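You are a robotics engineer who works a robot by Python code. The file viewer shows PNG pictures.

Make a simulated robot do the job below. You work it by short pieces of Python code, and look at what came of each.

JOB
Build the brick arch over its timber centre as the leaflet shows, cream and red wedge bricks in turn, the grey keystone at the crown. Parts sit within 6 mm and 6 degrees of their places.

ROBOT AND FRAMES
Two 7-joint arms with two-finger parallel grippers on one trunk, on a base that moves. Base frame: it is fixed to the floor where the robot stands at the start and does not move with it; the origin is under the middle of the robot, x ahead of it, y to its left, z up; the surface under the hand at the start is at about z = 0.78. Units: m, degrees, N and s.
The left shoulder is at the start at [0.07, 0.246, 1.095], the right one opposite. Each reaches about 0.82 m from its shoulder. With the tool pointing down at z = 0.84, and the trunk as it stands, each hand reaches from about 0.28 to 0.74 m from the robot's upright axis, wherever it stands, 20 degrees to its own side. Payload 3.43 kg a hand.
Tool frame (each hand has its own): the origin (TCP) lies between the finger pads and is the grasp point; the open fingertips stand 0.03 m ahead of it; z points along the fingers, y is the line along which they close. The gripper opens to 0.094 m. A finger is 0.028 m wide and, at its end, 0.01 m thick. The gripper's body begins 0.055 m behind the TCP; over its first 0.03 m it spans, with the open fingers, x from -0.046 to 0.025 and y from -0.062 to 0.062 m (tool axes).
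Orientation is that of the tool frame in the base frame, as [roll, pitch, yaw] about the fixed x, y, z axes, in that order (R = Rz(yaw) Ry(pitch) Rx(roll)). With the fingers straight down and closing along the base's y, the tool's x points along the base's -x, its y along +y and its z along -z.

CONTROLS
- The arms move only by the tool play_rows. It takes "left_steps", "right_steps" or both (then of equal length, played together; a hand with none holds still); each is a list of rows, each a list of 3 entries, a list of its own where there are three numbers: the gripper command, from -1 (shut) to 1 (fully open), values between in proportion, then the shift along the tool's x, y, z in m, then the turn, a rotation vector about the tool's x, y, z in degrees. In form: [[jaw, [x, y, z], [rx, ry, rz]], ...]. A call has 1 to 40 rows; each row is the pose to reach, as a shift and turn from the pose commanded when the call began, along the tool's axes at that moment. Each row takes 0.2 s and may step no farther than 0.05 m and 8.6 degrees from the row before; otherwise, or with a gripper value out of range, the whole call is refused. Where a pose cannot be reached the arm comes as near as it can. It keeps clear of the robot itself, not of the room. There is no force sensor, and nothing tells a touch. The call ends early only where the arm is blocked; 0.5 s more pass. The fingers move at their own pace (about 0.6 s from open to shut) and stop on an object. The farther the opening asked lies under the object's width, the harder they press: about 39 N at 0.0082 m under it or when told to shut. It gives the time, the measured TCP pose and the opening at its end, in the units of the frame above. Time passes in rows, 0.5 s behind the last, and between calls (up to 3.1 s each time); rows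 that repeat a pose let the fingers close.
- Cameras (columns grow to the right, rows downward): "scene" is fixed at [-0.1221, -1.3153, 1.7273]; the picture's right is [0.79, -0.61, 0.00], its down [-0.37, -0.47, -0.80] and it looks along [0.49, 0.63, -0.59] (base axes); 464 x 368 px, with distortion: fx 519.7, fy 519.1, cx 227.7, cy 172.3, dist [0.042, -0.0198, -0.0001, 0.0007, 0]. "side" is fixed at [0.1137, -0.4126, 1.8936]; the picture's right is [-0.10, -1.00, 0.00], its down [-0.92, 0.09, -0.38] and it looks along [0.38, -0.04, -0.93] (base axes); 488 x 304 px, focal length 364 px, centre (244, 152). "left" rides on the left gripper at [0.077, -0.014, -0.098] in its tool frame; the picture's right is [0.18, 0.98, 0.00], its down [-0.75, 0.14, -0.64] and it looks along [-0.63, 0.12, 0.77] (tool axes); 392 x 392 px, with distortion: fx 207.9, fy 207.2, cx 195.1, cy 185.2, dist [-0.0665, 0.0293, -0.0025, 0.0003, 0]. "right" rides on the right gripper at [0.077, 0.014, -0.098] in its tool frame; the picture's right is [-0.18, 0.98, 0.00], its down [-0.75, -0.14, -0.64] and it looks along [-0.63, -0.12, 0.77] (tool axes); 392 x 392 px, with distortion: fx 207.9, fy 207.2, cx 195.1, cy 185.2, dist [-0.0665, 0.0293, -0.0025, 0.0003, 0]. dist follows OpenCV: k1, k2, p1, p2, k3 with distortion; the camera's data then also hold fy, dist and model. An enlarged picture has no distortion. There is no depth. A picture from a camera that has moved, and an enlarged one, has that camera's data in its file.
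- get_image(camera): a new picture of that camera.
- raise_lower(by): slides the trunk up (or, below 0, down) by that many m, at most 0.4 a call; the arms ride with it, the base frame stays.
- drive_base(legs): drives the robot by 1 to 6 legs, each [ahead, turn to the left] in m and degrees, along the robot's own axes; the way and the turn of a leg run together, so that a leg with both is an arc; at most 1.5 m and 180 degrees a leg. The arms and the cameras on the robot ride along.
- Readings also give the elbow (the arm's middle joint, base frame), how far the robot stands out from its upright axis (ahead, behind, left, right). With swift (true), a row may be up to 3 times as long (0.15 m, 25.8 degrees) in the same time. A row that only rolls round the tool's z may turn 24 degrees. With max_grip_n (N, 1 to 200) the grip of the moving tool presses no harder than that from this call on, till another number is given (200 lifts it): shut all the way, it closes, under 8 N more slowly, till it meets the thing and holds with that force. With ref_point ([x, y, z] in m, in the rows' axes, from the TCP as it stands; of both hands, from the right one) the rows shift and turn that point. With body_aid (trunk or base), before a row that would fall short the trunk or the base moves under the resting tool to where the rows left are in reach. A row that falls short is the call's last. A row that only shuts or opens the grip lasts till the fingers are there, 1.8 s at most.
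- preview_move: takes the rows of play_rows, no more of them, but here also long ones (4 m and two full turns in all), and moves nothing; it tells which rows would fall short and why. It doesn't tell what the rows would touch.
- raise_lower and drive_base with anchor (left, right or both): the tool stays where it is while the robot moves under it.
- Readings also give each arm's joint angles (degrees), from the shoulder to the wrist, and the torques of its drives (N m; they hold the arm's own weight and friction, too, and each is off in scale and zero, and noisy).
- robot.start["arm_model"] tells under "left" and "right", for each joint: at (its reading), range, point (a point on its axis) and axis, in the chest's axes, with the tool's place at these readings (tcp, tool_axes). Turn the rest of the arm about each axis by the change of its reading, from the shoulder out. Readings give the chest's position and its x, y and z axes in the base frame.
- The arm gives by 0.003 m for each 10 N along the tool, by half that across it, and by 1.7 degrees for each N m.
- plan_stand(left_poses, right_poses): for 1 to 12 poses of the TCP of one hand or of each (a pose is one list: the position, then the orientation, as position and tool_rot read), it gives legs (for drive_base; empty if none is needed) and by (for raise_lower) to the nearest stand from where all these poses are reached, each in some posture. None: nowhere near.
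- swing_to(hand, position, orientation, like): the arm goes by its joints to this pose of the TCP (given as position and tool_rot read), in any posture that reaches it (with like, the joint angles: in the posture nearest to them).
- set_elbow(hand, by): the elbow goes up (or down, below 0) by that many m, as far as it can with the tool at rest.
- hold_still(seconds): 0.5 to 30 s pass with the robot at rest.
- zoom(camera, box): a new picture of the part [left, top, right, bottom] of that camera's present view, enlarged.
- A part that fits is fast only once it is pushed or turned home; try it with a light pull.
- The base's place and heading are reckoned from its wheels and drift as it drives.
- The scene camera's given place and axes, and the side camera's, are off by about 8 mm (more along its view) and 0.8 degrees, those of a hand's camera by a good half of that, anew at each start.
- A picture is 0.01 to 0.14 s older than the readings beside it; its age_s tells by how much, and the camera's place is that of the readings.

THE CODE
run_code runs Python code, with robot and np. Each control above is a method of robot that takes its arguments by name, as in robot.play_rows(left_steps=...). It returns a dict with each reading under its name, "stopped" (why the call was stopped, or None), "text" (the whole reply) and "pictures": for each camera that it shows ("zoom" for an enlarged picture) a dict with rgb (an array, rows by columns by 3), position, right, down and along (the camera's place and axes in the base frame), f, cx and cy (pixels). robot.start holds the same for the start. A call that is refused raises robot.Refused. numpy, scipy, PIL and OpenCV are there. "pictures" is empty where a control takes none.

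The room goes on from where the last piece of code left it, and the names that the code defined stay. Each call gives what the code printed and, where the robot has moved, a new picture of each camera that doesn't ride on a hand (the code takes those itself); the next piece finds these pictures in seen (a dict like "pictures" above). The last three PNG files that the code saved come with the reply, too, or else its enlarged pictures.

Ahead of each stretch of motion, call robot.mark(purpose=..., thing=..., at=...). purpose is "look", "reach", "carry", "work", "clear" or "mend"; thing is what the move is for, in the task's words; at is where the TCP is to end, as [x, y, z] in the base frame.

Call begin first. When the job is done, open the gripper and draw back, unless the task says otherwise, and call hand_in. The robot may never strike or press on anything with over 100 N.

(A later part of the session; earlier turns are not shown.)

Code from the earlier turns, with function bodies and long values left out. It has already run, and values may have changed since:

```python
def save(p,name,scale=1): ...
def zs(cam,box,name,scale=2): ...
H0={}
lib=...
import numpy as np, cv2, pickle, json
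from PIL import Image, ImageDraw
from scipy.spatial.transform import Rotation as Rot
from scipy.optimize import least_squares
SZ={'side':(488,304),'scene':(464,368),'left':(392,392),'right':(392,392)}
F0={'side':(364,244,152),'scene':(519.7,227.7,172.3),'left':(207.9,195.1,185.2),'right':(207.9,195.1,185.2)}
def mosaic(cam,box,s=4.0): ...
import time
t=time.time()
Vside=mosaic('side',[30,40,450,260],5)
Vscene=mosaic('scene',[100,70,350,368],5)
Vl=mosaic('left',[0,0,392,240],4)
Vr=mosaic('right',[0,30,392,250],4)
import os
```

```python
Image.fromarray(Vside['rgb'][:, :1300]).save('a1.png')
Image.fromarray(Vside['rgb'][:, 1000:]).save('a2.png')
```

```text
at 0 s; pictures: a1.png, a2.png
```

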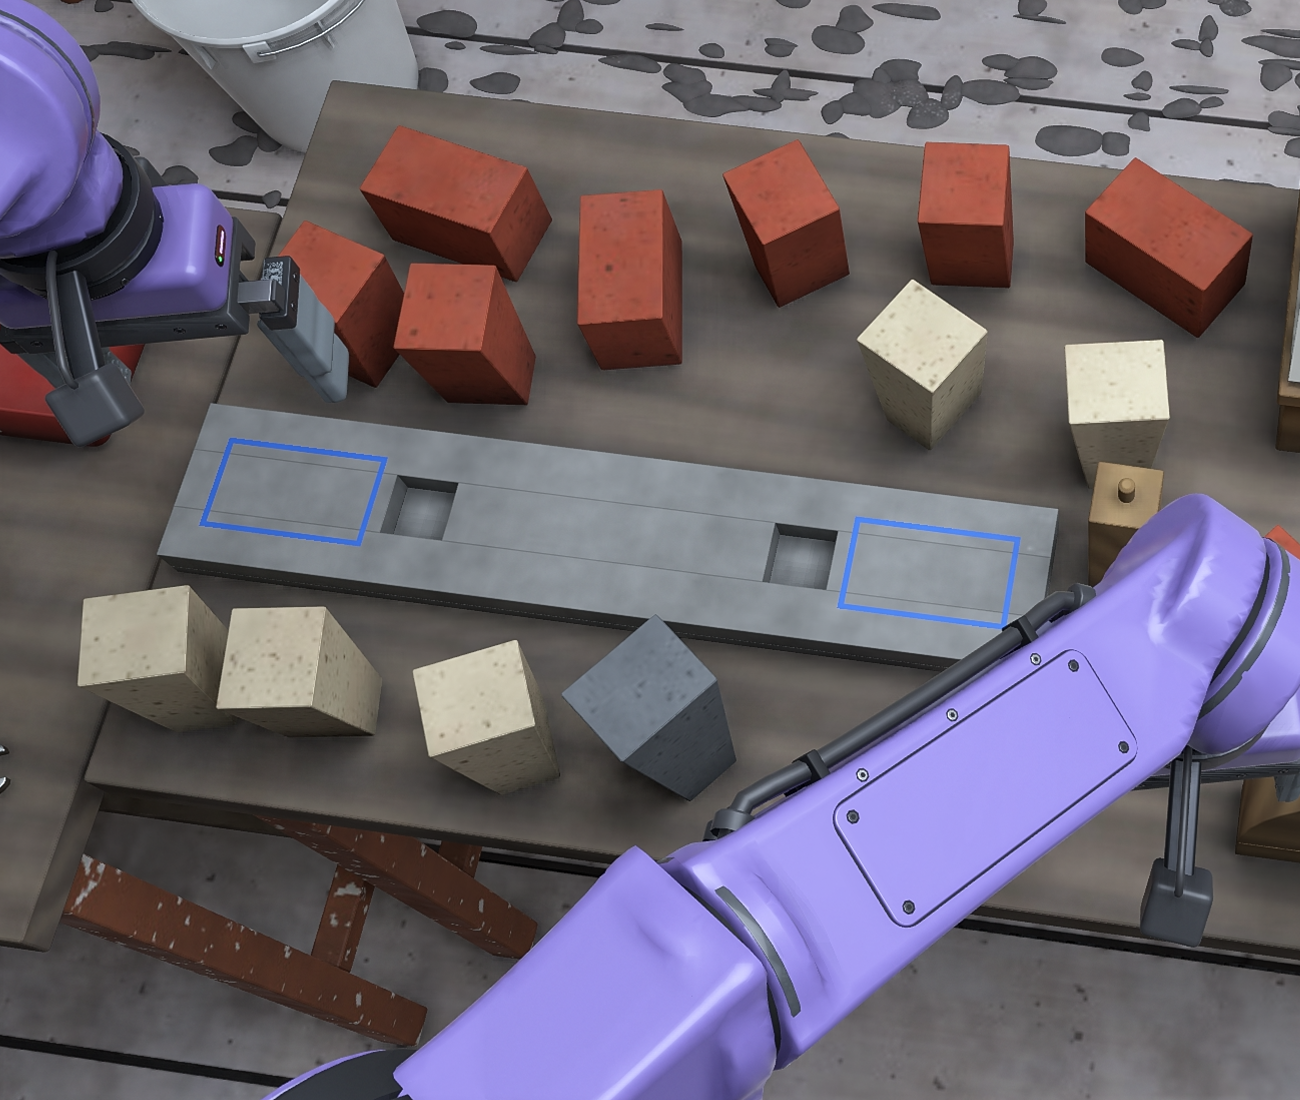

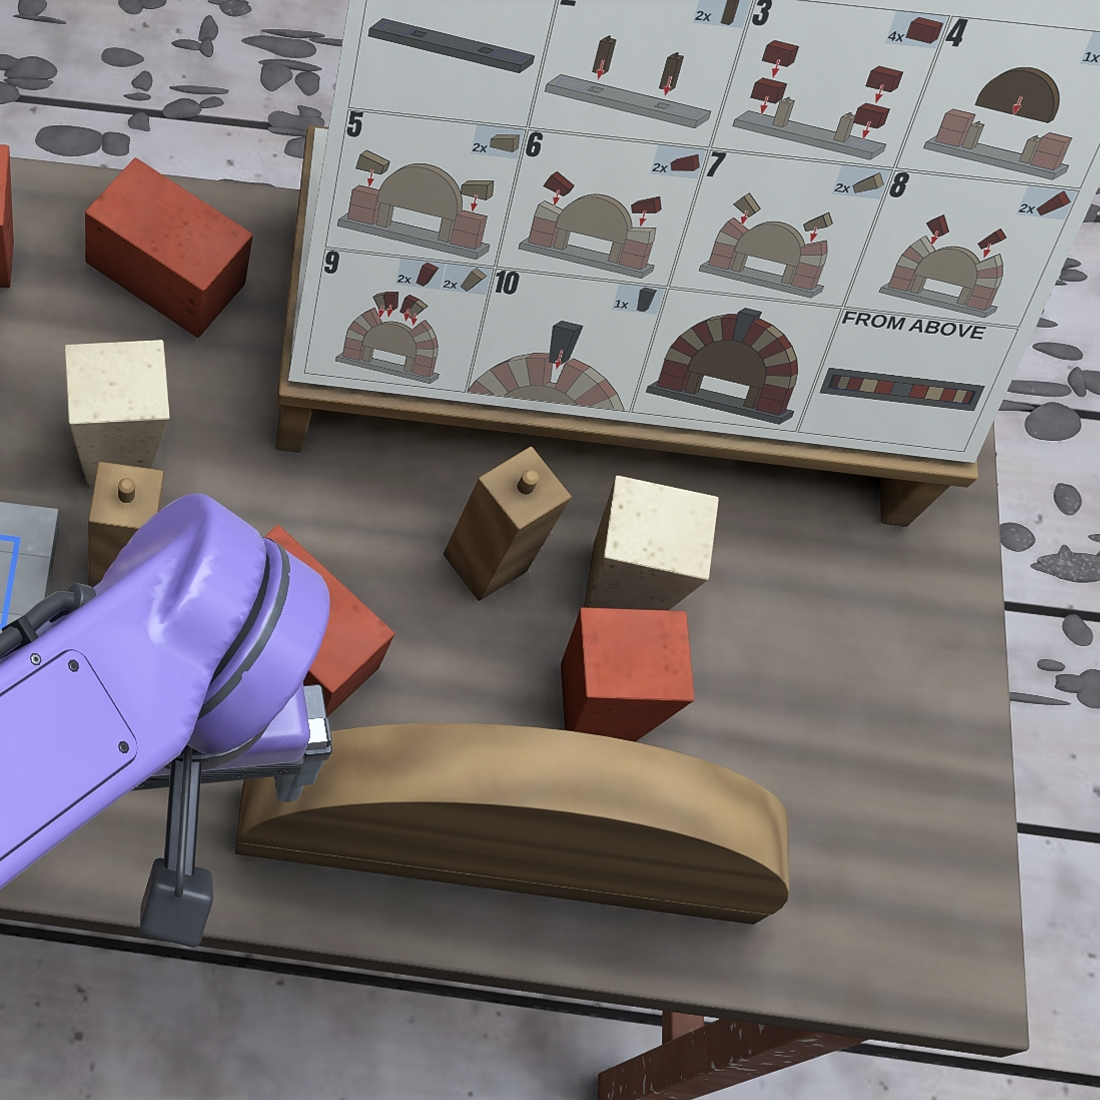

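```python
lib=r'''
def proj(v,X,pos=None,R=None):
    pos=v['pos'] if pos is None else pos; R=v['R'] if R is None else R
    q=(np.asarray(X)-pos)@R
    return np.stack([v['f']*q[...,0]/q[...,2]+v['cx'],v['f']*q[...,1]/q[...,2]+v['cy']],-1)
def ray(v,uv):
    d=v['R']@np.array([(uv[0]-v['cx'])/v['f'],(uv[1]-v['cy'])/v['f'],1.]); return d/np.linalg.norm(d)
def onz(v,uv,z):
    d=ray(v,uv); return v['pos']+d*(z-v['pos'][2])/d[2]
def tri(obs):
    A=np.zeros((3,3)); b=np.zeros(3)
    for v,uv in obs:
        d=ray(v,uv); M=np.eye(3)-np.outer(d,d); A+=M; b+=M@v['pos']
    return np.linalg.solve(A,b)
def Rz(a): return Rot.from_euler('z',a,degrees=True).as_matrix()
def Rx(a): return Rot.from_euler('x',a,degrees=True).as_matrix()
def Ry(a): return Rot.from_euler('y',a,degrees=True).as_matrix()
def prism(wb,wt,d,h,z0=0):
    # x: depth (parallel faces), y: width (tapered faces), z: up
    return np.array([[-d/2,-wb/2,z0],[d/2,-wb/2,z0],[d/2,wb/2,z0],[-d/2,wb/2,z0],[-d/2,-wt/2,z0+h],[d/2,-wt/2,z0+h],[d/2,wt/2,z0+h],[-d/2,wt/2,z0+h]])
'''
open('lib2.py','w').write(lib); exec(lib)
V0=[Vside,Vscene,Vl,Vr]
# obs[name] = list of (view, 't'/'b', u, v)
O={
'P1':[(0,'t',401,127),(0,'t',526,166),(0,'t',491,231),(0,'t',361,190),(0,'b',551,219),(0,'b',515,280),(1,'t',600,150),(1,'t',677,145),(1,'t',705,212),(1,'t',624,217),(2,'t',592,780),(2,'t',720,846),(2,'t',767,799),(2,'t',638,728)],
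'P2':[(0,'t',581,195),(0,'t',663,190),(0,'t',662,318),(0,'t',579,323),(0,'b',682,363),(0,'b',601,369),(1,'t',588,290),(1,'t',708,246),(1,'t',759,281),(1,'t',637,326),(1,'b',637,409),(1,'b',589,373),(2,'t',535,601),(2,'t',531,741),(2,'b',558,548)],
'P3':[(0,'t',1136,158),(0,'t',1252,236),(0,'t',1203,291),(0,'t',1086,214),(0,'b',1199,336),(0,'b',1086,260),(1,'t',1010,509)],
'P4':[(0,'t',1277,527),(0,'t',1394,634),(0,'t',1333,695),(1,'t',694,747),(1,'t',799,767),(1,'t',755,901),(1,'b',751,994),(3,'t',573,479),(3,'t',739,593),(3,'t',673,653),(3,'b',742,524)],
'R1':[(0,'t',305,222),(0,'t',385,255),(0,'b',376,386),(1,'t',451,115),(1,'t',530,114),(1,'t',537,156),(1,'t',455,159),(2,'t',803,677),(2,'t',882,736),(2,'t',814,791),(2,'t',735,737),(2,'b',813,595)],
'R2':[(0,'t',409,264),(0,'t',495,265),(0,'t',482,350),(0,'t',395,349),(0,'b',528,404),(0,'b',535,355),(0,'b',447,402),(1,'t',460,187),(1,'t',543,169),(1,'t',580,205),(1,'t',495,225),(1,'b',518,349),(1,'b',567,338),(2,'t',629,598),(2,'t',736,628),(2,'t',704,721),(2,'t',604,695),(2,'b',648,530),(2,'b',738,556)],
'R3':[(0,'t',724,175),(0,'t',799,141),(0,'t',840,210),(0,'t',764,245),(0,'b',780,305),(0,'b',849,273),(1,'t',745,316),(1,'t',791,272),(1,'t',867,292),(1,'t',822,338),(1,'b',825,462),(2,'t',165,660)],
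'R4':[(0,'t',925,143),(0,'t',1009,145),(0,'t',1005,225),(0,'t',919,223),(0,'b',930,285),(0,'b',1010,287),(1,'t',863,382),(1,'t',947,358),(1,'t',999,403),(1,'t',914,431),(1,'b',919,559),(1,'b',970,543),(2,'t',46,617),(2,'t',68,711),(2,'b',162,547)],
'R5':[(1,'t',303,609),(1,'t',386,567),(1,'t',457,620),(1,'t',374,665),(1,'b',369,796),(1,'b',451,751),(3,'t',977,360),(3,'t',1150,318),(3,'t',992,485),(3,'b',963,268),(3,'b',1046,245)],
'R6':[(0,'t',1581,608),(0,'t',1686,610),(0,'t',1693,700),(0,'t',1586,698),(1,'t',790,1032),(1,'t',895,985),(1,'t',976,1077),(1,'t',867,1127),(1,'b',842,1257),(1,'b',943,1208),(3,'t',138,626),(3,'t',271,622)],
'C1':[(0,'t',83,598),(0,'t',190,586),(0,'t',187,674),(0,'t',79,686),(1,'t',54,179),(1,'t',126,153),(2,'t',1139,198),(2,'t',1300,227),(2,'t',1228,384),(2,'t',1082,362),(2,'b',1056,312),(0,'b',171,729)],
'C2':[(0,'t',231,608),(0,'t',325,606),(0,'t',314,707),(0,'t',217,708),(0,'b',375,734),(0,'b',382,681),(2,'t',964,44),(2,'t',1117,100),(2,'t',1034,297),(2,'t',898,254),(2,'b',885,184)],
'C3':[(0,'t',414,671),(0,'t',516,640),(0,'t',531,724),(0,'t',429,756),(0,'b',502,794),(0,'b',560,776),(1,'t',116,343),(1,'b',188,505),(2,'t',591,69),(2,'t',779,65)],
'C4':[(0,'t',913,280),(0,'t',987,332),(0,'t',933,391),(0,'t',858,340),(0,'b',930,447),(1,'t',705,397),(1,'t',799,402),(1,'t',795,463),(1,'t',696,458),(2,'t',84,476),(2,'t',24,543),(2,'b',111,318),(2,'b',180,384),(3,'b',1048,657)],
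'C5':[(0,'t',1065,345),(0,'t',1163,340),(0,'t',1169,418),(0,'t',1070,423),(1,'t',748,547),(1,'t',828,513),(1,'t',897,568),(1,'t',817,605),(1,'b',797,733),(1,'b',874,697)],
'C6':[(0,'t',1616,477),(0,'t',1718,497),(0,'t',1708,579),(0,'t',1605,557),(1,'t',979,981),(1,'t',1091,955),(1,'t',1155,1053),(1,'t',1038,1084),(1,'b',1009,1212),(1,'b',1116,1184),(3,'t',134,660),(3,'t',269,673),(3,'t',168,738)],
'K':[(0,'t',656,615),(0,'t',716,680),(0,'t',623,762),(0,'t',562,694),(0,'b',689,800),(0,'b',736,761),(1,'t',174,402),(1,'b',218,585),(1,'b',279,595),(3,'t',1496,463),(3,'t',1552,543),(3,'b',1351,305),(3,'b',1433,243)],
'A':[(0,'t',1099,463),(0,'t',1163,471),(0,'t',1089,520),(1,'t',642,571),(1,'t',709,555),(1,'t',740,597),(1,'t',672,616),(1,'b',669,786),(1,'b',641,744),(3,'t',822,678),(3,'t',906,682),(3,'t',815,737),(3,'b',813,534),(3,'b',881,538)],
'B':[(0,'t',1531,447),(0,'t',1571,495),(0,'t',1519,530),(0,'t',1479,482),(0,'b',1479,600),(0,'b',1444,554),(1,'t',955,814),(1,'t',1036,839),(1,'t',1010,894),(1,'t',925,867)],
'PL':[(0,'t',211,403),(0,'t',1058,509),(0,'t',158,554),(1,'t',511,706),(1,'b',512,745),(2,'t',1102,455),(2,'t',983,621),(3,'t',956,462),(3,'t',921,631),(3,'b',948,434)],
'CB':[(0,'b',1236,853),(0,'b',1757,923),(1,'b',709,1484),(1,'b',805,1449),(1,'t',710,1441),(1,'t',807,1408),(1,'b',441,967),(1,'t',438,926),(3,'b',676,233),(3,'t',671,253)],
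}
print('tri', tri([(Vside,(1616,477)),(Vscene,(979,981))]), tri([(Vside,(1099,463)),(Vscene,(709,555))]),tri([(Vside,(409,264)),(Vl,(704,721))]))
print(tri([(Vside,(211,403)),(Vl,(983,621))]), tri([(Vscene,(511,706)),(Vr,(956,462))]),tri([(Vscene,(369,796)),(Vr,(963,268))]))
for n,o in O.items():
    h={'P':0.05,'R':0.09,'C':0.09,'K':0.11,'A':0.11,'B':0.11}[n[0]]
    if n in('PL','CB'): h=0.02
    print(n,[onz(V0[a],(u,v),0.78+(h if t=='t' else 0))[:2].round(3).tolist() for a,t,u,v in o][:7])
```

```text
tri [ 0.5171 -0.7792  0.8841] [ 0.5813 -0.4765  0.8917] [ 0.7788 -0.0472  0.8737]
[0.7613 0.1333 0.7449] [ 0.4903 -0.414   0.7897] [ 0.4019 -0.4026  0.7647]
P1 [[0.918, -0.022], [0.877, -0.11], [0.827, -0.087], [0.869, 0.003], [0.866, -0.114], [0.818, -0.089], [0.871, 0.003]]
P2 [[0.85, -0.148], [0.848, -0.204], [0.747, -0.202], [0.749, -0.147], [0.74, -0.205], [0.741, -0.149], [0.75, -0.144]]
P3 [[0.842, -0.531], [0.771, -0.603], [0.732, -0.564], [0.8, -0.492], [0.726, -0.564], [0.794, -0.492], [0.797, -0.488]]
P4 [[0.556, -0.589], [0.477, -0.651], [0.442, -0.607], [0.522, -0.537], [0.554, -0.582], [0.475, -0.642], [0.465, -0.652]]
R1 [[0.819, 0.023], [0.788, -0.031], [0.743, 0.005], [0.776, 0.049], [0.82, 0.016], [0.788, -0.036], [0.742, -0.005]]
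R2 [[0.78, -0.047], [0.774, -0.102], [0.711, -0.095], [0.717, -0.04], [0.718, -0.1], [0.756, -0.104], [0.725, -0.044]]
R3 [[0.828, -0.252], [0.85, -0.303], [0.793, -0.328], [0.771, -0.277], [0.779, -0.274], [0.8, -0.324], [0.769, -0.28]]
R4 [[0.84, -0.387], [0.833, -0.443], [0.771, -0.435], [0.778, -0.379], [0.785, -0.38], [0.778, -0.436], [0.777, -0.38]]
R5 [[0.399, -0.359], [0.453, -0.356], [0.458, -0.417], [0.403, -0.421], [0.396, -0.417], [0.451, -0.414], [0.399, -0.414]]
R6 [[0.469, -0.757], [0.461, -0.819], [0.405, -0.81], [0.413, -0.748], [0.409, -0.742], [0.464, -0.75], [0.455, -0.811]]
C1 [[0.564, 0.14], [0.566, 0.077], [0.509, 0.074], [0.508, 0.137], [0.513, 0.138], [0.569, 0.14], [0.509, 0.079]]
C2 [[0.549, 0.051], [0.545, -0.005], [0.481, -0.002], [0.486, 0.054], [0.492, -0.006], [0.527, -0.009], [0.48, 0.002]]
C3 [[0.498, -0.06], [0.512, -0.12], [0.458, -0.129], [0.444, -0.071], [0.444, -0.087], [0.452, -0.123], [0.447, -0.068]]
C4 [[0.735, -0.372], [0.692, -0.417], [0.654, -0.379], [0.695, -0.334], [0.659, -0.371], [0.693, -0.334], [0.733, -0.373]]
C5 [[0.678, -0.466], [0.675, -0.528], [0.62, -0.525], [0.623, -0.463], [0.619, -0.462], [0.674, -0.466], [0.67, -0.526]]
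C6 [[0.552, -0.796], [0.532, -0.856], [0.48, -0.837], [0.5, -0.778], [0.495, -0.771], [0.546, -0.791], [0.525, -0.849]]
K [[0.511, -0.207], [0.468, -0.241], [0.424, -0.187], [0.468, -0.153], [0.429, -0.204], [0.451, -0.234], [0.43, -0.173]]
A [[0.584, -0.477], [0.575, -0.515], [0.547, -0.467], [0.544, -0.464], [0.581, -0.475], [0.571, -0.513], [0.533, -0.503]]
B [[0.568, -0.741], [0.534, -0.759], [0.515, -0.723], [0.548, -0.705], [0.512, -0.722], [0.547, -0.704], [0.545, -0.701]]
PL [[0.729, 0.107], [0.595, -0.453], [0.622, 0.133], [0.485, -0.423], [0.48, -0.431], [0.623, 0.139], [0.732, 0.112]]
CB [[0.361, -0.541], [0.287, -0.852], [0.279, -0.847], [0.321, -0.859], [0.283, -0.842], [0.324, -0.855], [0.356, -0.543]]
at 0 s; pictures: none, as the robot has not moved
```

```python
def kind(n):
    if n in('PL','CB'): return n
    return {'P':'pier','R':'wedge','C':'wedge','K':'key','A':'post','B':'post'}[n[0]]
SH0={'wedge':[0.036,0.058,0.056,0.1],'pier':[0.1,0.1,0.056,0.056],'key':[0.036,0.066,0.056,0.125],'post':[0.038,0.038,0.038,0.12],'PL':[0.58,0.58,0.11,0.025],'CB':[0.31,0.31,0.044,0.02]}
names=list(O)
def fit_obj(n,views,zt,sh,yaws):
    o=O[n]; best=[]
    c0=np.mean([onz(views[a],(u,v),zt+(sh[3] if t=='t' else 0))[:2] for a,t,u,v in o],0)
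    if n=='PL': c0=np.array([0.61,-0.16])
    for y0 in yaws:
        def res(p):
            X=prism(*sh)@Rz(p[2]).T+[p[0],p[1],zt]; r=[]
            for a,t,u,v in o:
                q=proj(views[a],X[4:] if t=='t' else X[:4])-[u,v]; r.append(q[np.argmin((q**2).sum(1))])
            return np.ravel(r)
        s=least_squares(res,[*c0,y0],x_scale=[.001,.001,1]); best.append((s.cost,s.x))
    best.sort(key=lambda a:a[0]); return best
zt=0.77
views=[dict(v) for v in V0]
SH={k:list(v) for k,v in SH0.items()}
def unpack(x):
    vs=[]
    for i,v in enumerate(V0):
        w=dict(v); w['pos']=v['pos']+x[6*i:6*i+3]; w['R']=Rot.from_rotvec(np.radians(x[6*i+3:6*i+6])).as_matrix()@v['R']; vs.append(w)
    k=24; zt=x[k]; k+=1; sh={}
    for s in SH0:
        sh[s]=x[k:k+4].copy(); k+=4
        if s not in('wedge','key'): sh[s][1]=sh[s][0]
    ps={n:x[k+3*i:k+3*i+3] for i,n in enumerate(names)}
    return vs,zt,sh,ps
camx=np.zeros(24)
for it in range(3):
    PS={}
    for n in names:
        b=fit_obj(n,views,zt,SH[kind(n)],range(0,180,30)); PS[n]=b[0][1]
    x0=np.r_[camx,zt,np.ravel([SH[s] for s in SH0]),np.ravel([PS[n] for n in names])]
    def res(x,det=False):
        vs,zt,sh,ps=unpack(x); r=[]; D={}
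        for n in names:
            p=ps[n]; X=prism(*sh[kind(n)])@Rz(p[2]).T+[p[0],p[1],zt]
            P=[proj(v,X) for v in vs]; rr=[]
            for a,t,u,v in O[n]:
                q=(P[a][4:] if t=='t' else P[a][:4])-[u,v]; rr.append(q[np.argmin((q**2).sum(1))]/1.5)
            r+=rr; D[n]=np.linalg.norm(rr,axis=1)*1.5
        if det: return D
        pr=x[:24]/np.r_[[.006]*3,[.5]*3,[.006]*3,[.5]*3,[.003]*3,[.3]*3,[.003]*3,[.3]*3]
        return np.r_[np.ravel(r),pr,(x[25:49]-np.ravel([SH0[s] for s in SH0]))/0.1]
    s=least_squares(res,x0,loss='soft_l1',x_scale='jac')
    views,zt,SH,PS=unpack(s.x); camx=s.x[:24]
    print(s.cost,zt)
print(camx.reshape(4,6)); print(SH)
D=res(s.x,True)
for n in names: print(n,PS[n],D[n].round(1))
```

```text
112.1538321512676 0.779390159750728
112.1538321512472 0.7793901597267721
112.15383215124942 0.7793901571744234
[[ 0.001  -0.0003  0.0001  0.4585  0.1796 -0.1533]
 [ 0.0004  0.0019 -0.0023  0.1079 -0.3729  0.4479]
 [-0.0008  0.0036 -0.0009 -0.1047  0.0627 -0.0729]
 [ 0.0004 -0.006   0.0016  0.5362 -0.199  -0.1395]]
{'wedge': array([0.0374, 0.0617, 0.0551, 0.0985]), 'pier': array([0.099 , 0.099 , 0.055 , 0.0629]), 'key': array([0.0375, 0.0687, 0.0553, 0.1281]), 'post': array([0.0387, 0.0387, 0.0395, 0.1186]), 'PL': array([0.5728, 0.5728, 0.1103, 0.0282]), 'CB': array([0.3159, 0.3159, 0.0456, 0.0272])}
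P1 [  0.8629  -0.0511 153.1979] [2.5 2.3 2.8 1.7 0.6 1.4 0.6 1.4 0.5 2.4 1.1 0.5 1.1 1.8]
P2 [ 0.7883 -0.1715 88.6576] [1.5 0.7 0.2 1.1 0.5 0.8 0.9 0.5 0.8 1.4 0.3 1.3 1.5 0.2 0.7]
P3 [  0.7745  -0.5392 135.7761] [0.4 1.2 0.4 1.8 1.8 1.3 0.7]
P4 [  0.4919  -0.5885 127.3581] [1.7 0.4 2.9 1.3 0.4 0.5 1.4 0.7 0.9 0.5 0.2]
R1 [  0.7752   0.0139 148.4842] [1.9 0.6 0.8 1.7 0.9 0.9 0.6 1.5 2.1 0.8 1.3 1. ]
R2 [ 0.74   -0.0671 82.2102] [1.8 0.9 1.5 1.3 0.6 0.6 0.9 3.4 1.5 1.6 3.  0.6 3.1 1.2 0.9 0.8 0.2 0.7 0.4]
R3 [  0.8034  -0.2849 112.9808] [1.  1.  0.7 0.8 2.2 0.9 1.1 2.1 1.6 2.6 0.7 1.8]
R4 [ 0.7968 -0.4049 81.5666] [1.  0.7 1.8 0.5 2.2 0.1 3.2 0.8 1.8 1.4 0.9 1.1 1.9 0.7 0.4]
R5 [  0.4235  -0.3859 184.1015] [0.6 0.2 1.1 0.9 0.9 0.4 0.8 0.5 0.4 0.4 0.3]
R6 [  0.43    -0.7723 171.8347] [0.3 1.9 0.6 1.7 1.6 0.4 1.3 1.4 1.2 0.4 2.5 1.7]
C1 [  0.5345   0.1114 182.5332] [1.8 1.8 3.4 0.1 0.2 0.9 2.1 1.1 0.4 1.  7.4 6.6]
C2 [ 0.5119  0.0289 85.5567] [2.4 1.  2.8 0.4 0.2 2.9 1.  0.8 0.5 0.6 1.4]
C3 [ 0.4743 -0.0907 11.722 ] [1.2 0.5 3.8 0.7 1.1 0.5 0.6 1.2 1.1 0.7]
C4 [  0.6868  -0.3699 136.2469] [0.7 1.5 1.4 0.8 2.6 0.9 1.4 2.1 0.9 0.5 1.3 0.9 2.8 1.3]
C5 [  0.6411  -0.4884 177.1836] [0.4 0.3 0.3 0.3 0.7 0.6 1.7 0.9 0.9 0.2]
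C6 [  0.5079  -0.805  160.488 ] [1.  0.6 0.4 0.3 0.9 0.9 0.6 0.5 2.9 1.9 1.  1.4 1.6]
K [ 0.4601 -0.1942 38.3534] [0.5 1.  0.4 0.3 1.4 1.1 1.  1.7 0.4 1.3 0.6 0.9 0.6]
A [ 0.5532 -0.4841 75.4974] [0.3 1.  1.5 0.8 0.6 0.7 0.9 1.7 1.1 1.  1.  1.6 0.8 0.1]
B [  0.534   -0.722  117.4701] [0.4 0.8 1.  2.4 0.4 1.1 0.8 0.7 1.3 1. ]
PL [  0.6037  -0.1539 -13.8319] [0.6 0.1 0.4 0.7 0.5 0.9 0.6 0.8 0.9 2.1]
CB [ 0.3201 -0.6872 -5.6597] [ 0.7  1.2  6.5 10.6  9.8  9.2  2.3  0.4  1.   1.2]
at 0 s; pictures: none, as the robot has not moved
```

```python
pA=zs('scene',[0,130,300,368],'z1.png',2.5)
pB=zs('scene',[0,0,250,198],'z2.png',2.5)
pC=zs('side',[0,130,280,304],'z3.png',2.5)
T=Rz(-13.83)
def uv(p): return (T.T@np.asarray(p))
for nm,pt,z in [('FL corner',(85,779),.779),('BL',(331,81),.779),('FR',(2028,1047),.779),('BR',(1993,420),.779),('foot1',(416,1046),0),('foot1b',(427,1010),0),('foot2',(528,958),0),('foot2b',(538,925),0),('footR',(1600,1098),0),('stand foot L',(1277,450),.779),('stand foot L2',(1300,452),.779),('stand foot R',(1905,527),.779)]:
    p=onz(views[0],pt,z); print(nm,p,uv(p))
for nm,pt,z in [('foot1',(45,1052),0),('foot1b',(84,1040),0),('foot2',(183,1090),0),('foot2b',(223,1078),0)]:
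    p=onz(views[1],pt,z); print(nm,p,uv(p))
```

```text
FL corner [0.4805 0.1848 0.779 ] [0.4224 0.2943 0.779 ]
BL [1.0028 0.0562 0.779 ] [0.9603 0.2943 0.779 ]
FR [ 0.194  -0.9844  0.779 ] [ 0.4237 -0.9094  0.779 ]
BR [ 0.6003 -1.0839  0.779 ] [ 0.842 -0.909  0.779]
foot1 [0.4177 0.2384 0.    ] [0.3486 0.3314 0.    ]
foot1b [0.4527 0.2284 0.    ] [0.385 0.33  0.   ]
foot2 [0.4951 0.1258 0.    ] [0.4507 0.2406 0.    ]
foot2b [0.5283 0.1158 0.    ] [0.4853 0.2387 0.    ]
footR [ 0.2448 -0.9447  0.    ] [ 0.4635 -0.8588  0.    ]
stand foot L [ 0.6291 -0.5977  0.779 ] [ 0.7537 -0.43    0.779 ]
stand foot L2 [ 0.626  -0.6129  0.779 ] [ 0.7544 -0.4455  0.779 ]
stand foot R [ 0.5294 -1.0033  0.779 ] [ 0.7539 -0.8476  0.779 ]
foot1 [ 0.4201  0.2344 -0.    ] [ 0.3519  0.328  -0.    ]
foot1b [ 0.4538  0.2262 -0.    ] [ 0.3865  0.3282 -0.    ]
foot2 [0.4946 0.1233 0.    ] [0.4508 0.2379 0.    ]
foot2b [0.5288 0.1142 0.    ] [0.4862 0.2373 0.    ]
at 0 s; pictures: z1.png, z2.png, z3.png
```

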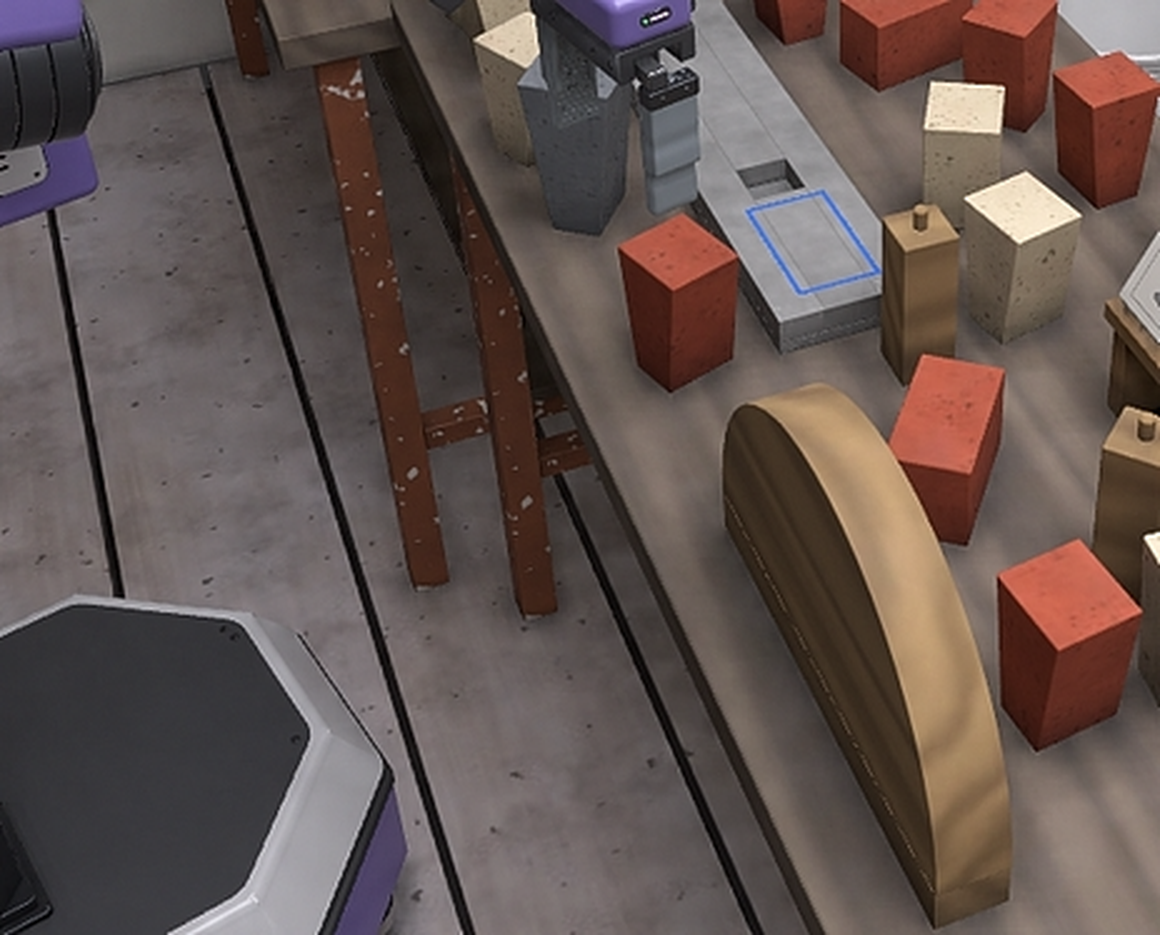

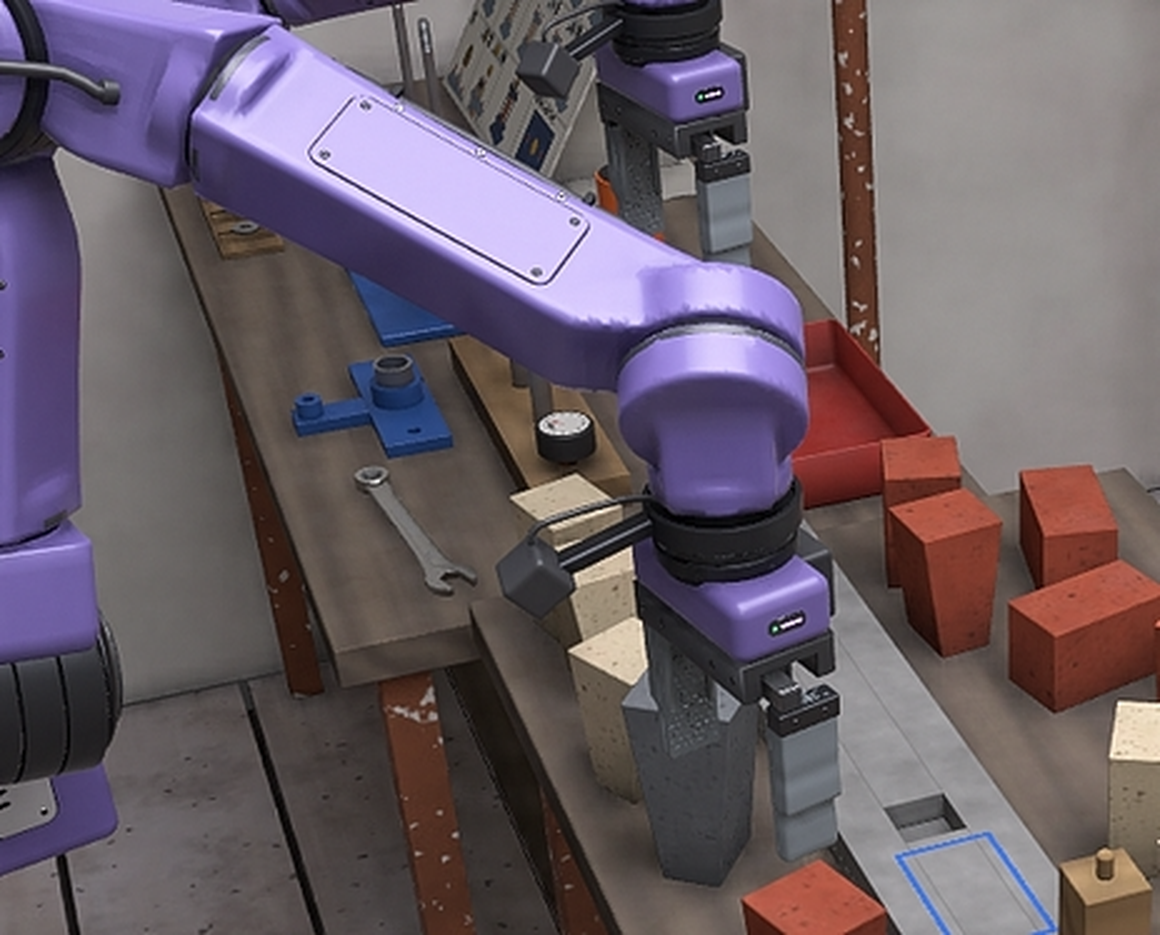

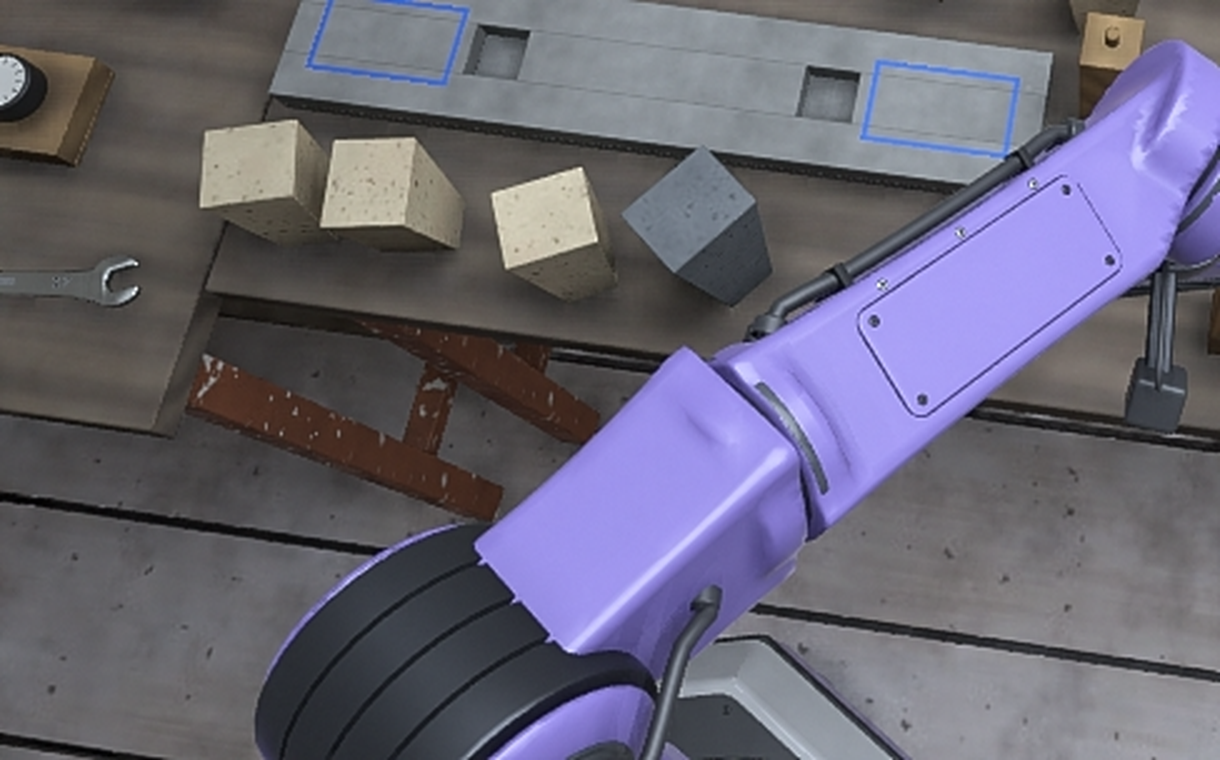

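```python
def zview(p,cam,scale=1.0):
    i={'side':0,'scene':1}[cam]
    return dict(rgb=p['rgb'],f=p['f']*scale,cx=p['cx']*scale,cy=p['cy']*scale,pos=views[i]['pos'],R=views[i]['R'])
vA=zview(pA,'scene',2.5); vB=zview(pB,'scene',2.5); vC=zview(pC,'side',2.5)
for z in (0.2,0.25,0.3,0.35):
    print(z,[onz(vA,q,z)[:2].round(3).tolist() for q in [(88,603),(228,620),(308,740),(245,895),(393,780),(52,912),(2,803)]])
    print('   ',[onz(vC,q,z)[:2].round(3).tolist() for q in [(690,695),(738,697),(772,640)]])
print(tri([(vA,(308,740)),(vC,(738,697))]),tri([(vA,(393,780)),(vC,(772,640))]))
r=robot.preview_move(right_steps=[[1,[-0.2,0,0.1],[0,0,0]],[1,[-0.5,0,0.2],[0,0,0]]])
print(r)
print([m for m in dir(robot) if not m.startswith('_')])
zs('scene',[0,230,174,368],'z1.png',2)
zs('scene',[0,60,174,198],'z2.png',2)
zs('side',[0,0,200,125],'z3.png',2)
```

```text
0.2 [[0.091, 0.238], [0.192, 0.133], [0.193, -0.048], [0.08, -0.167], [0.235, -0.136], [-0.057, -0.083], [-0.054, 0.053]]
    [[0.194, -0.032], [0.187, -0.08], [0.238, -0.115]]
0.25 [[0.084, 0.187], [0.182, 0.086], [0.182, -0.09], [0.074, -0.205], [0.223, -0.175], [-0.059, -0.123], [-0.056, 0.008]]
    [[0.192, -0.043], [0.185, -0.09], [0.234, -0.124]]
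0.3 [[0.077, 0.136], [0.171, 0.038], [0.172, -0.131], [0.067, -0.242], [0.212, -0.213], [-0.061, -0.164], [-0.058, -0.036]]
    [[0.189, -0.054], [0.183, -0.099], [0.231, -0.133]]
0.35 [[0.07, 0.085], [0.161, -0.009], [0.162, -0.173], [0.061, -0.28], [0.2, -0.252], [-0.063, -0.204], [-0.061, -0.081]]
    [[0.187, -0.066], [0.181, -0.109], [0.227, -0.142]]
[ 0.1839 -0.089   0.2489] [ 0.2415 -0.1099  0.1666]
{'stopped': None, 'text': 'right hand would fall short: row 2 (row 2: the arm is stretched; short by 0.198 m and 0.0 degrees; no clear posture reaches the last pose from here; it does with the base 0.3 m ahead and 0.0 to the left; with body_aid the robot looks for a place from which the rows are in reach)', 'right hand would fall short': 'row 2 (row 2: the arm is stretched; short by 0.198 m and 0.0 degrees; no clear posture reaches the last pose from here; it does with the base 0.3 m ahead and 0.0 to the left; with body_aid the robot looks for a place from which the rows are in reach)', 'pictures': {}}
['Refused', 'start']
at 0 s; pictures: scene, side, z1.png, z2.png, z3.png
```

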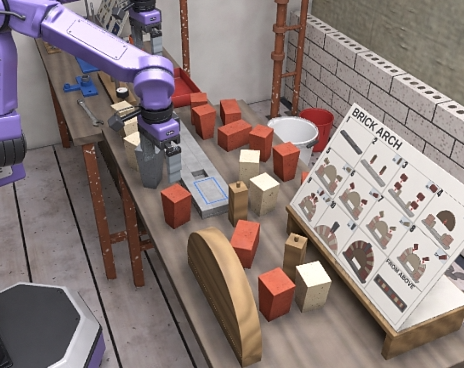

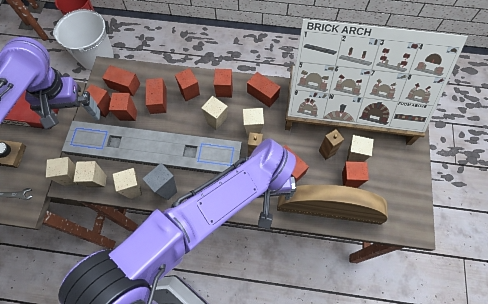

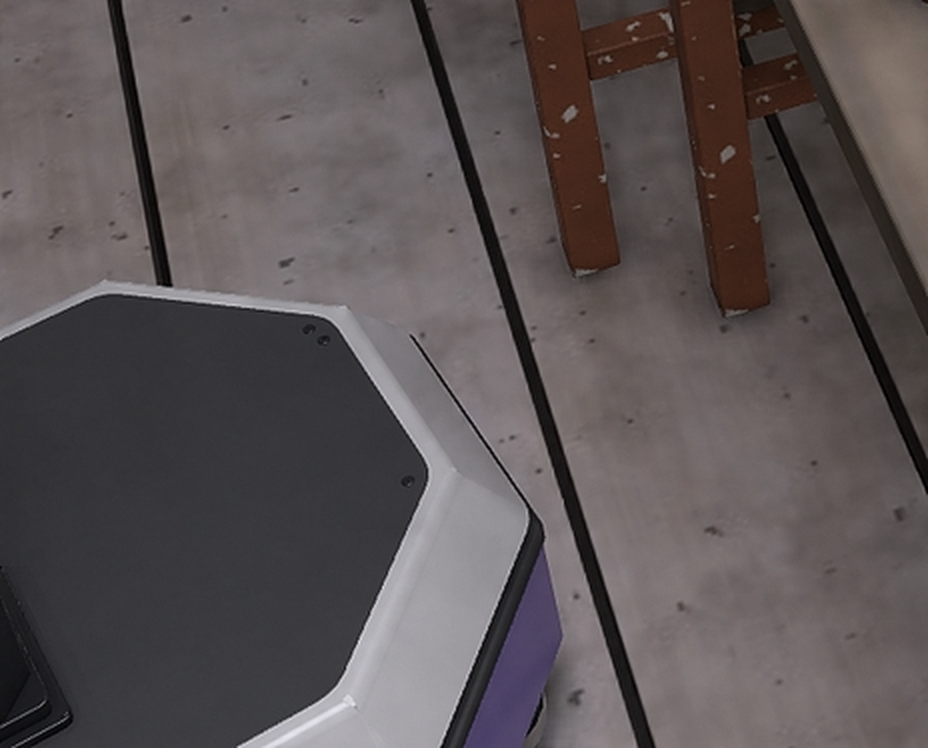

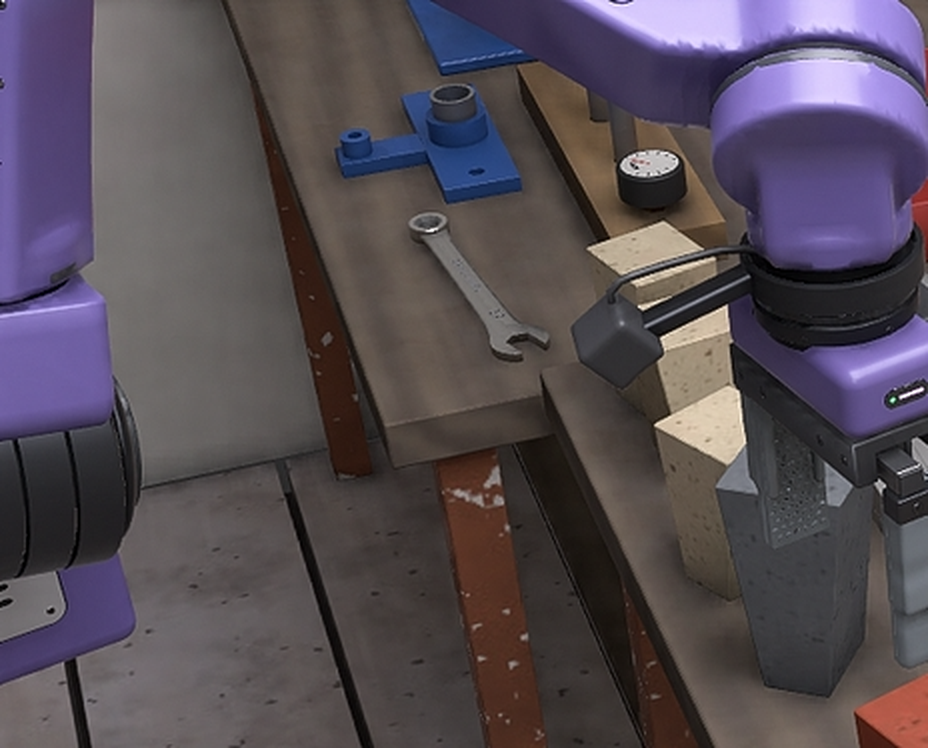

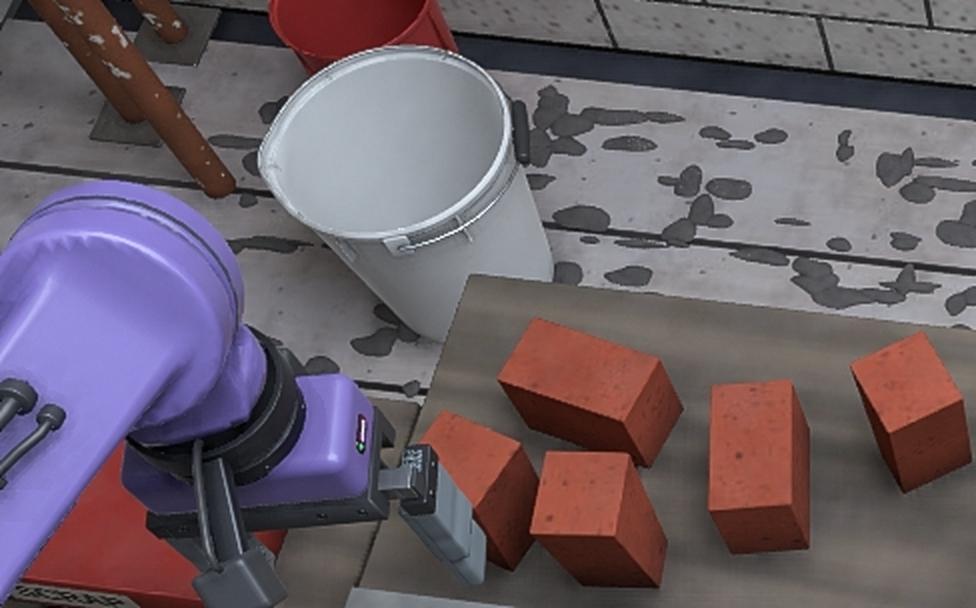

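```python
lib=r'''
AM=robot.start['arm_model']
def rotm(a,t):
    a=a/np.linalg.norm(a); K=np.array([[0,-a[2],a[1]],[a[2],0,-a[0]],[-a[1],a[0],0]]); return np.eye(3)+np.sin(t)*K+(1-np.cos(t))*K@K
ARM={h:dict(at=np.array(AM[h]['at']),pt=np.array(AM[h]['point']),ax=np.array([np.array(a)/np.linalg.norm(a) for a in AM[h]['axis']]),tcp=np.array(AM[h]['tcp']),R=Rot.from_matrix(np.array(AM[h]['tool_axes']).T).as_matrix(),rng=np.array(AM[h]['range'])) for h in ('left','right')}
def fk(h,q):
    A=ARM[h]; R=np.eye(3); t=np.zeros(3); P=[];X=[]
    for i in range(7):
        P.append(R@A['pt'][i]+t); X.append(R@A['ax'][i])
        Ri=rotm(A['ax'][i],np.radians(q[i]-A['at'][i]))
        t=t+R@(A['pt'][i]-Ri@A['pt'][i]); R=R@Ri
    return R@A['tcp']+t,R@A['R'],np.array(P),np.array(X)
def eul(r): return Rot.from_euler('xyz',r,degrees=True).as_matrix()
def toeul(R): return Rot.from_matrix(R).as_euler('xyz',degrees=True)
def rv(R): return np.degrees(Rot.from_matrix(R).as_rotvec())
def vr(v): return Rot.from_rotvec(np.radians(v)).as_matrix()
'''
open('lib3.py','w').write(lib); exec(lib)
for h in ('left','right'):
    p,R,P,X=fk(h,np.zeros(7)); print(h,p,'\n',R,'\n',P,'\n',X)
print(robot.start['left_elbow'],robot.start['right_elbow'])
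```

```text
left [ 0.0701  0.2462 -0.8141] 
 [[-1.     -0.0001  0.0003]
 [-0.0001  1.     -0.0003]
 [-0.0003 -0.0003 -1.    ]] 
 [[ 0.0699  0.1773  0.    ]
 [ 0.0699  0.2465 -0.    ]
 [ 0.07    0.2465 -0.0869]
 [ 0.0404  0.2464 -0.2895]
 [ 0.07    0.2464 -0.3966]
 [ 0.0701  0.2463 -0.6241]
 [ 0.0701  0.2462 -0.6791]] 
 [[ 0.     -1.      0.0002]
 [ 1.     -0.0001  0.0002]
 [-0.0002  0.0002  1.    ]
 [ 0.0001  1.     -0.0002]
 [-0.0002  0.0002  1.    ]
 [-0.0002 -0.8658  0.5004]
 [-0.0003  0.0003  1.    ]]
right [ 0.07   -0.2463 -0.8138] 
 [[-1.     -0.      0.    ]
 [-0.      1.     -0.0003]
 [-0.     -0.0003 -1.    ]] 
 [[ 0.0699 -0.1769  0.0001]
 [ 0.0699 -0.2461  0.0001]
 [ 0.0699 -0.2461 -0.0867]
 [ 0.0403 -0.2461 -0.2894]
 [ 0.0699 -0.2462 -0.3964]
 [ 0.07   -0.2462 -0.6238]
 [ 0.07   -0.2463 -0.6788]] 
 [[ 0.     -1.      0.0002]
 [-1.      0.     -0.0001]
 [ 0.0001 -0.0002 -1.    ]
 [-0.      1.     -0.0003]
 [ 0.0001 -0.0003 -1.    ]
 [ 0.0001 -0.8661 -0.5   ]
 [ 0.     -0.0003 -1.    ]]
[0.2951, 0.1398, 1.246] [0.1419, -0.2314, 1.3752]
at 0 s; pictures: none, as the robot has not moved
```

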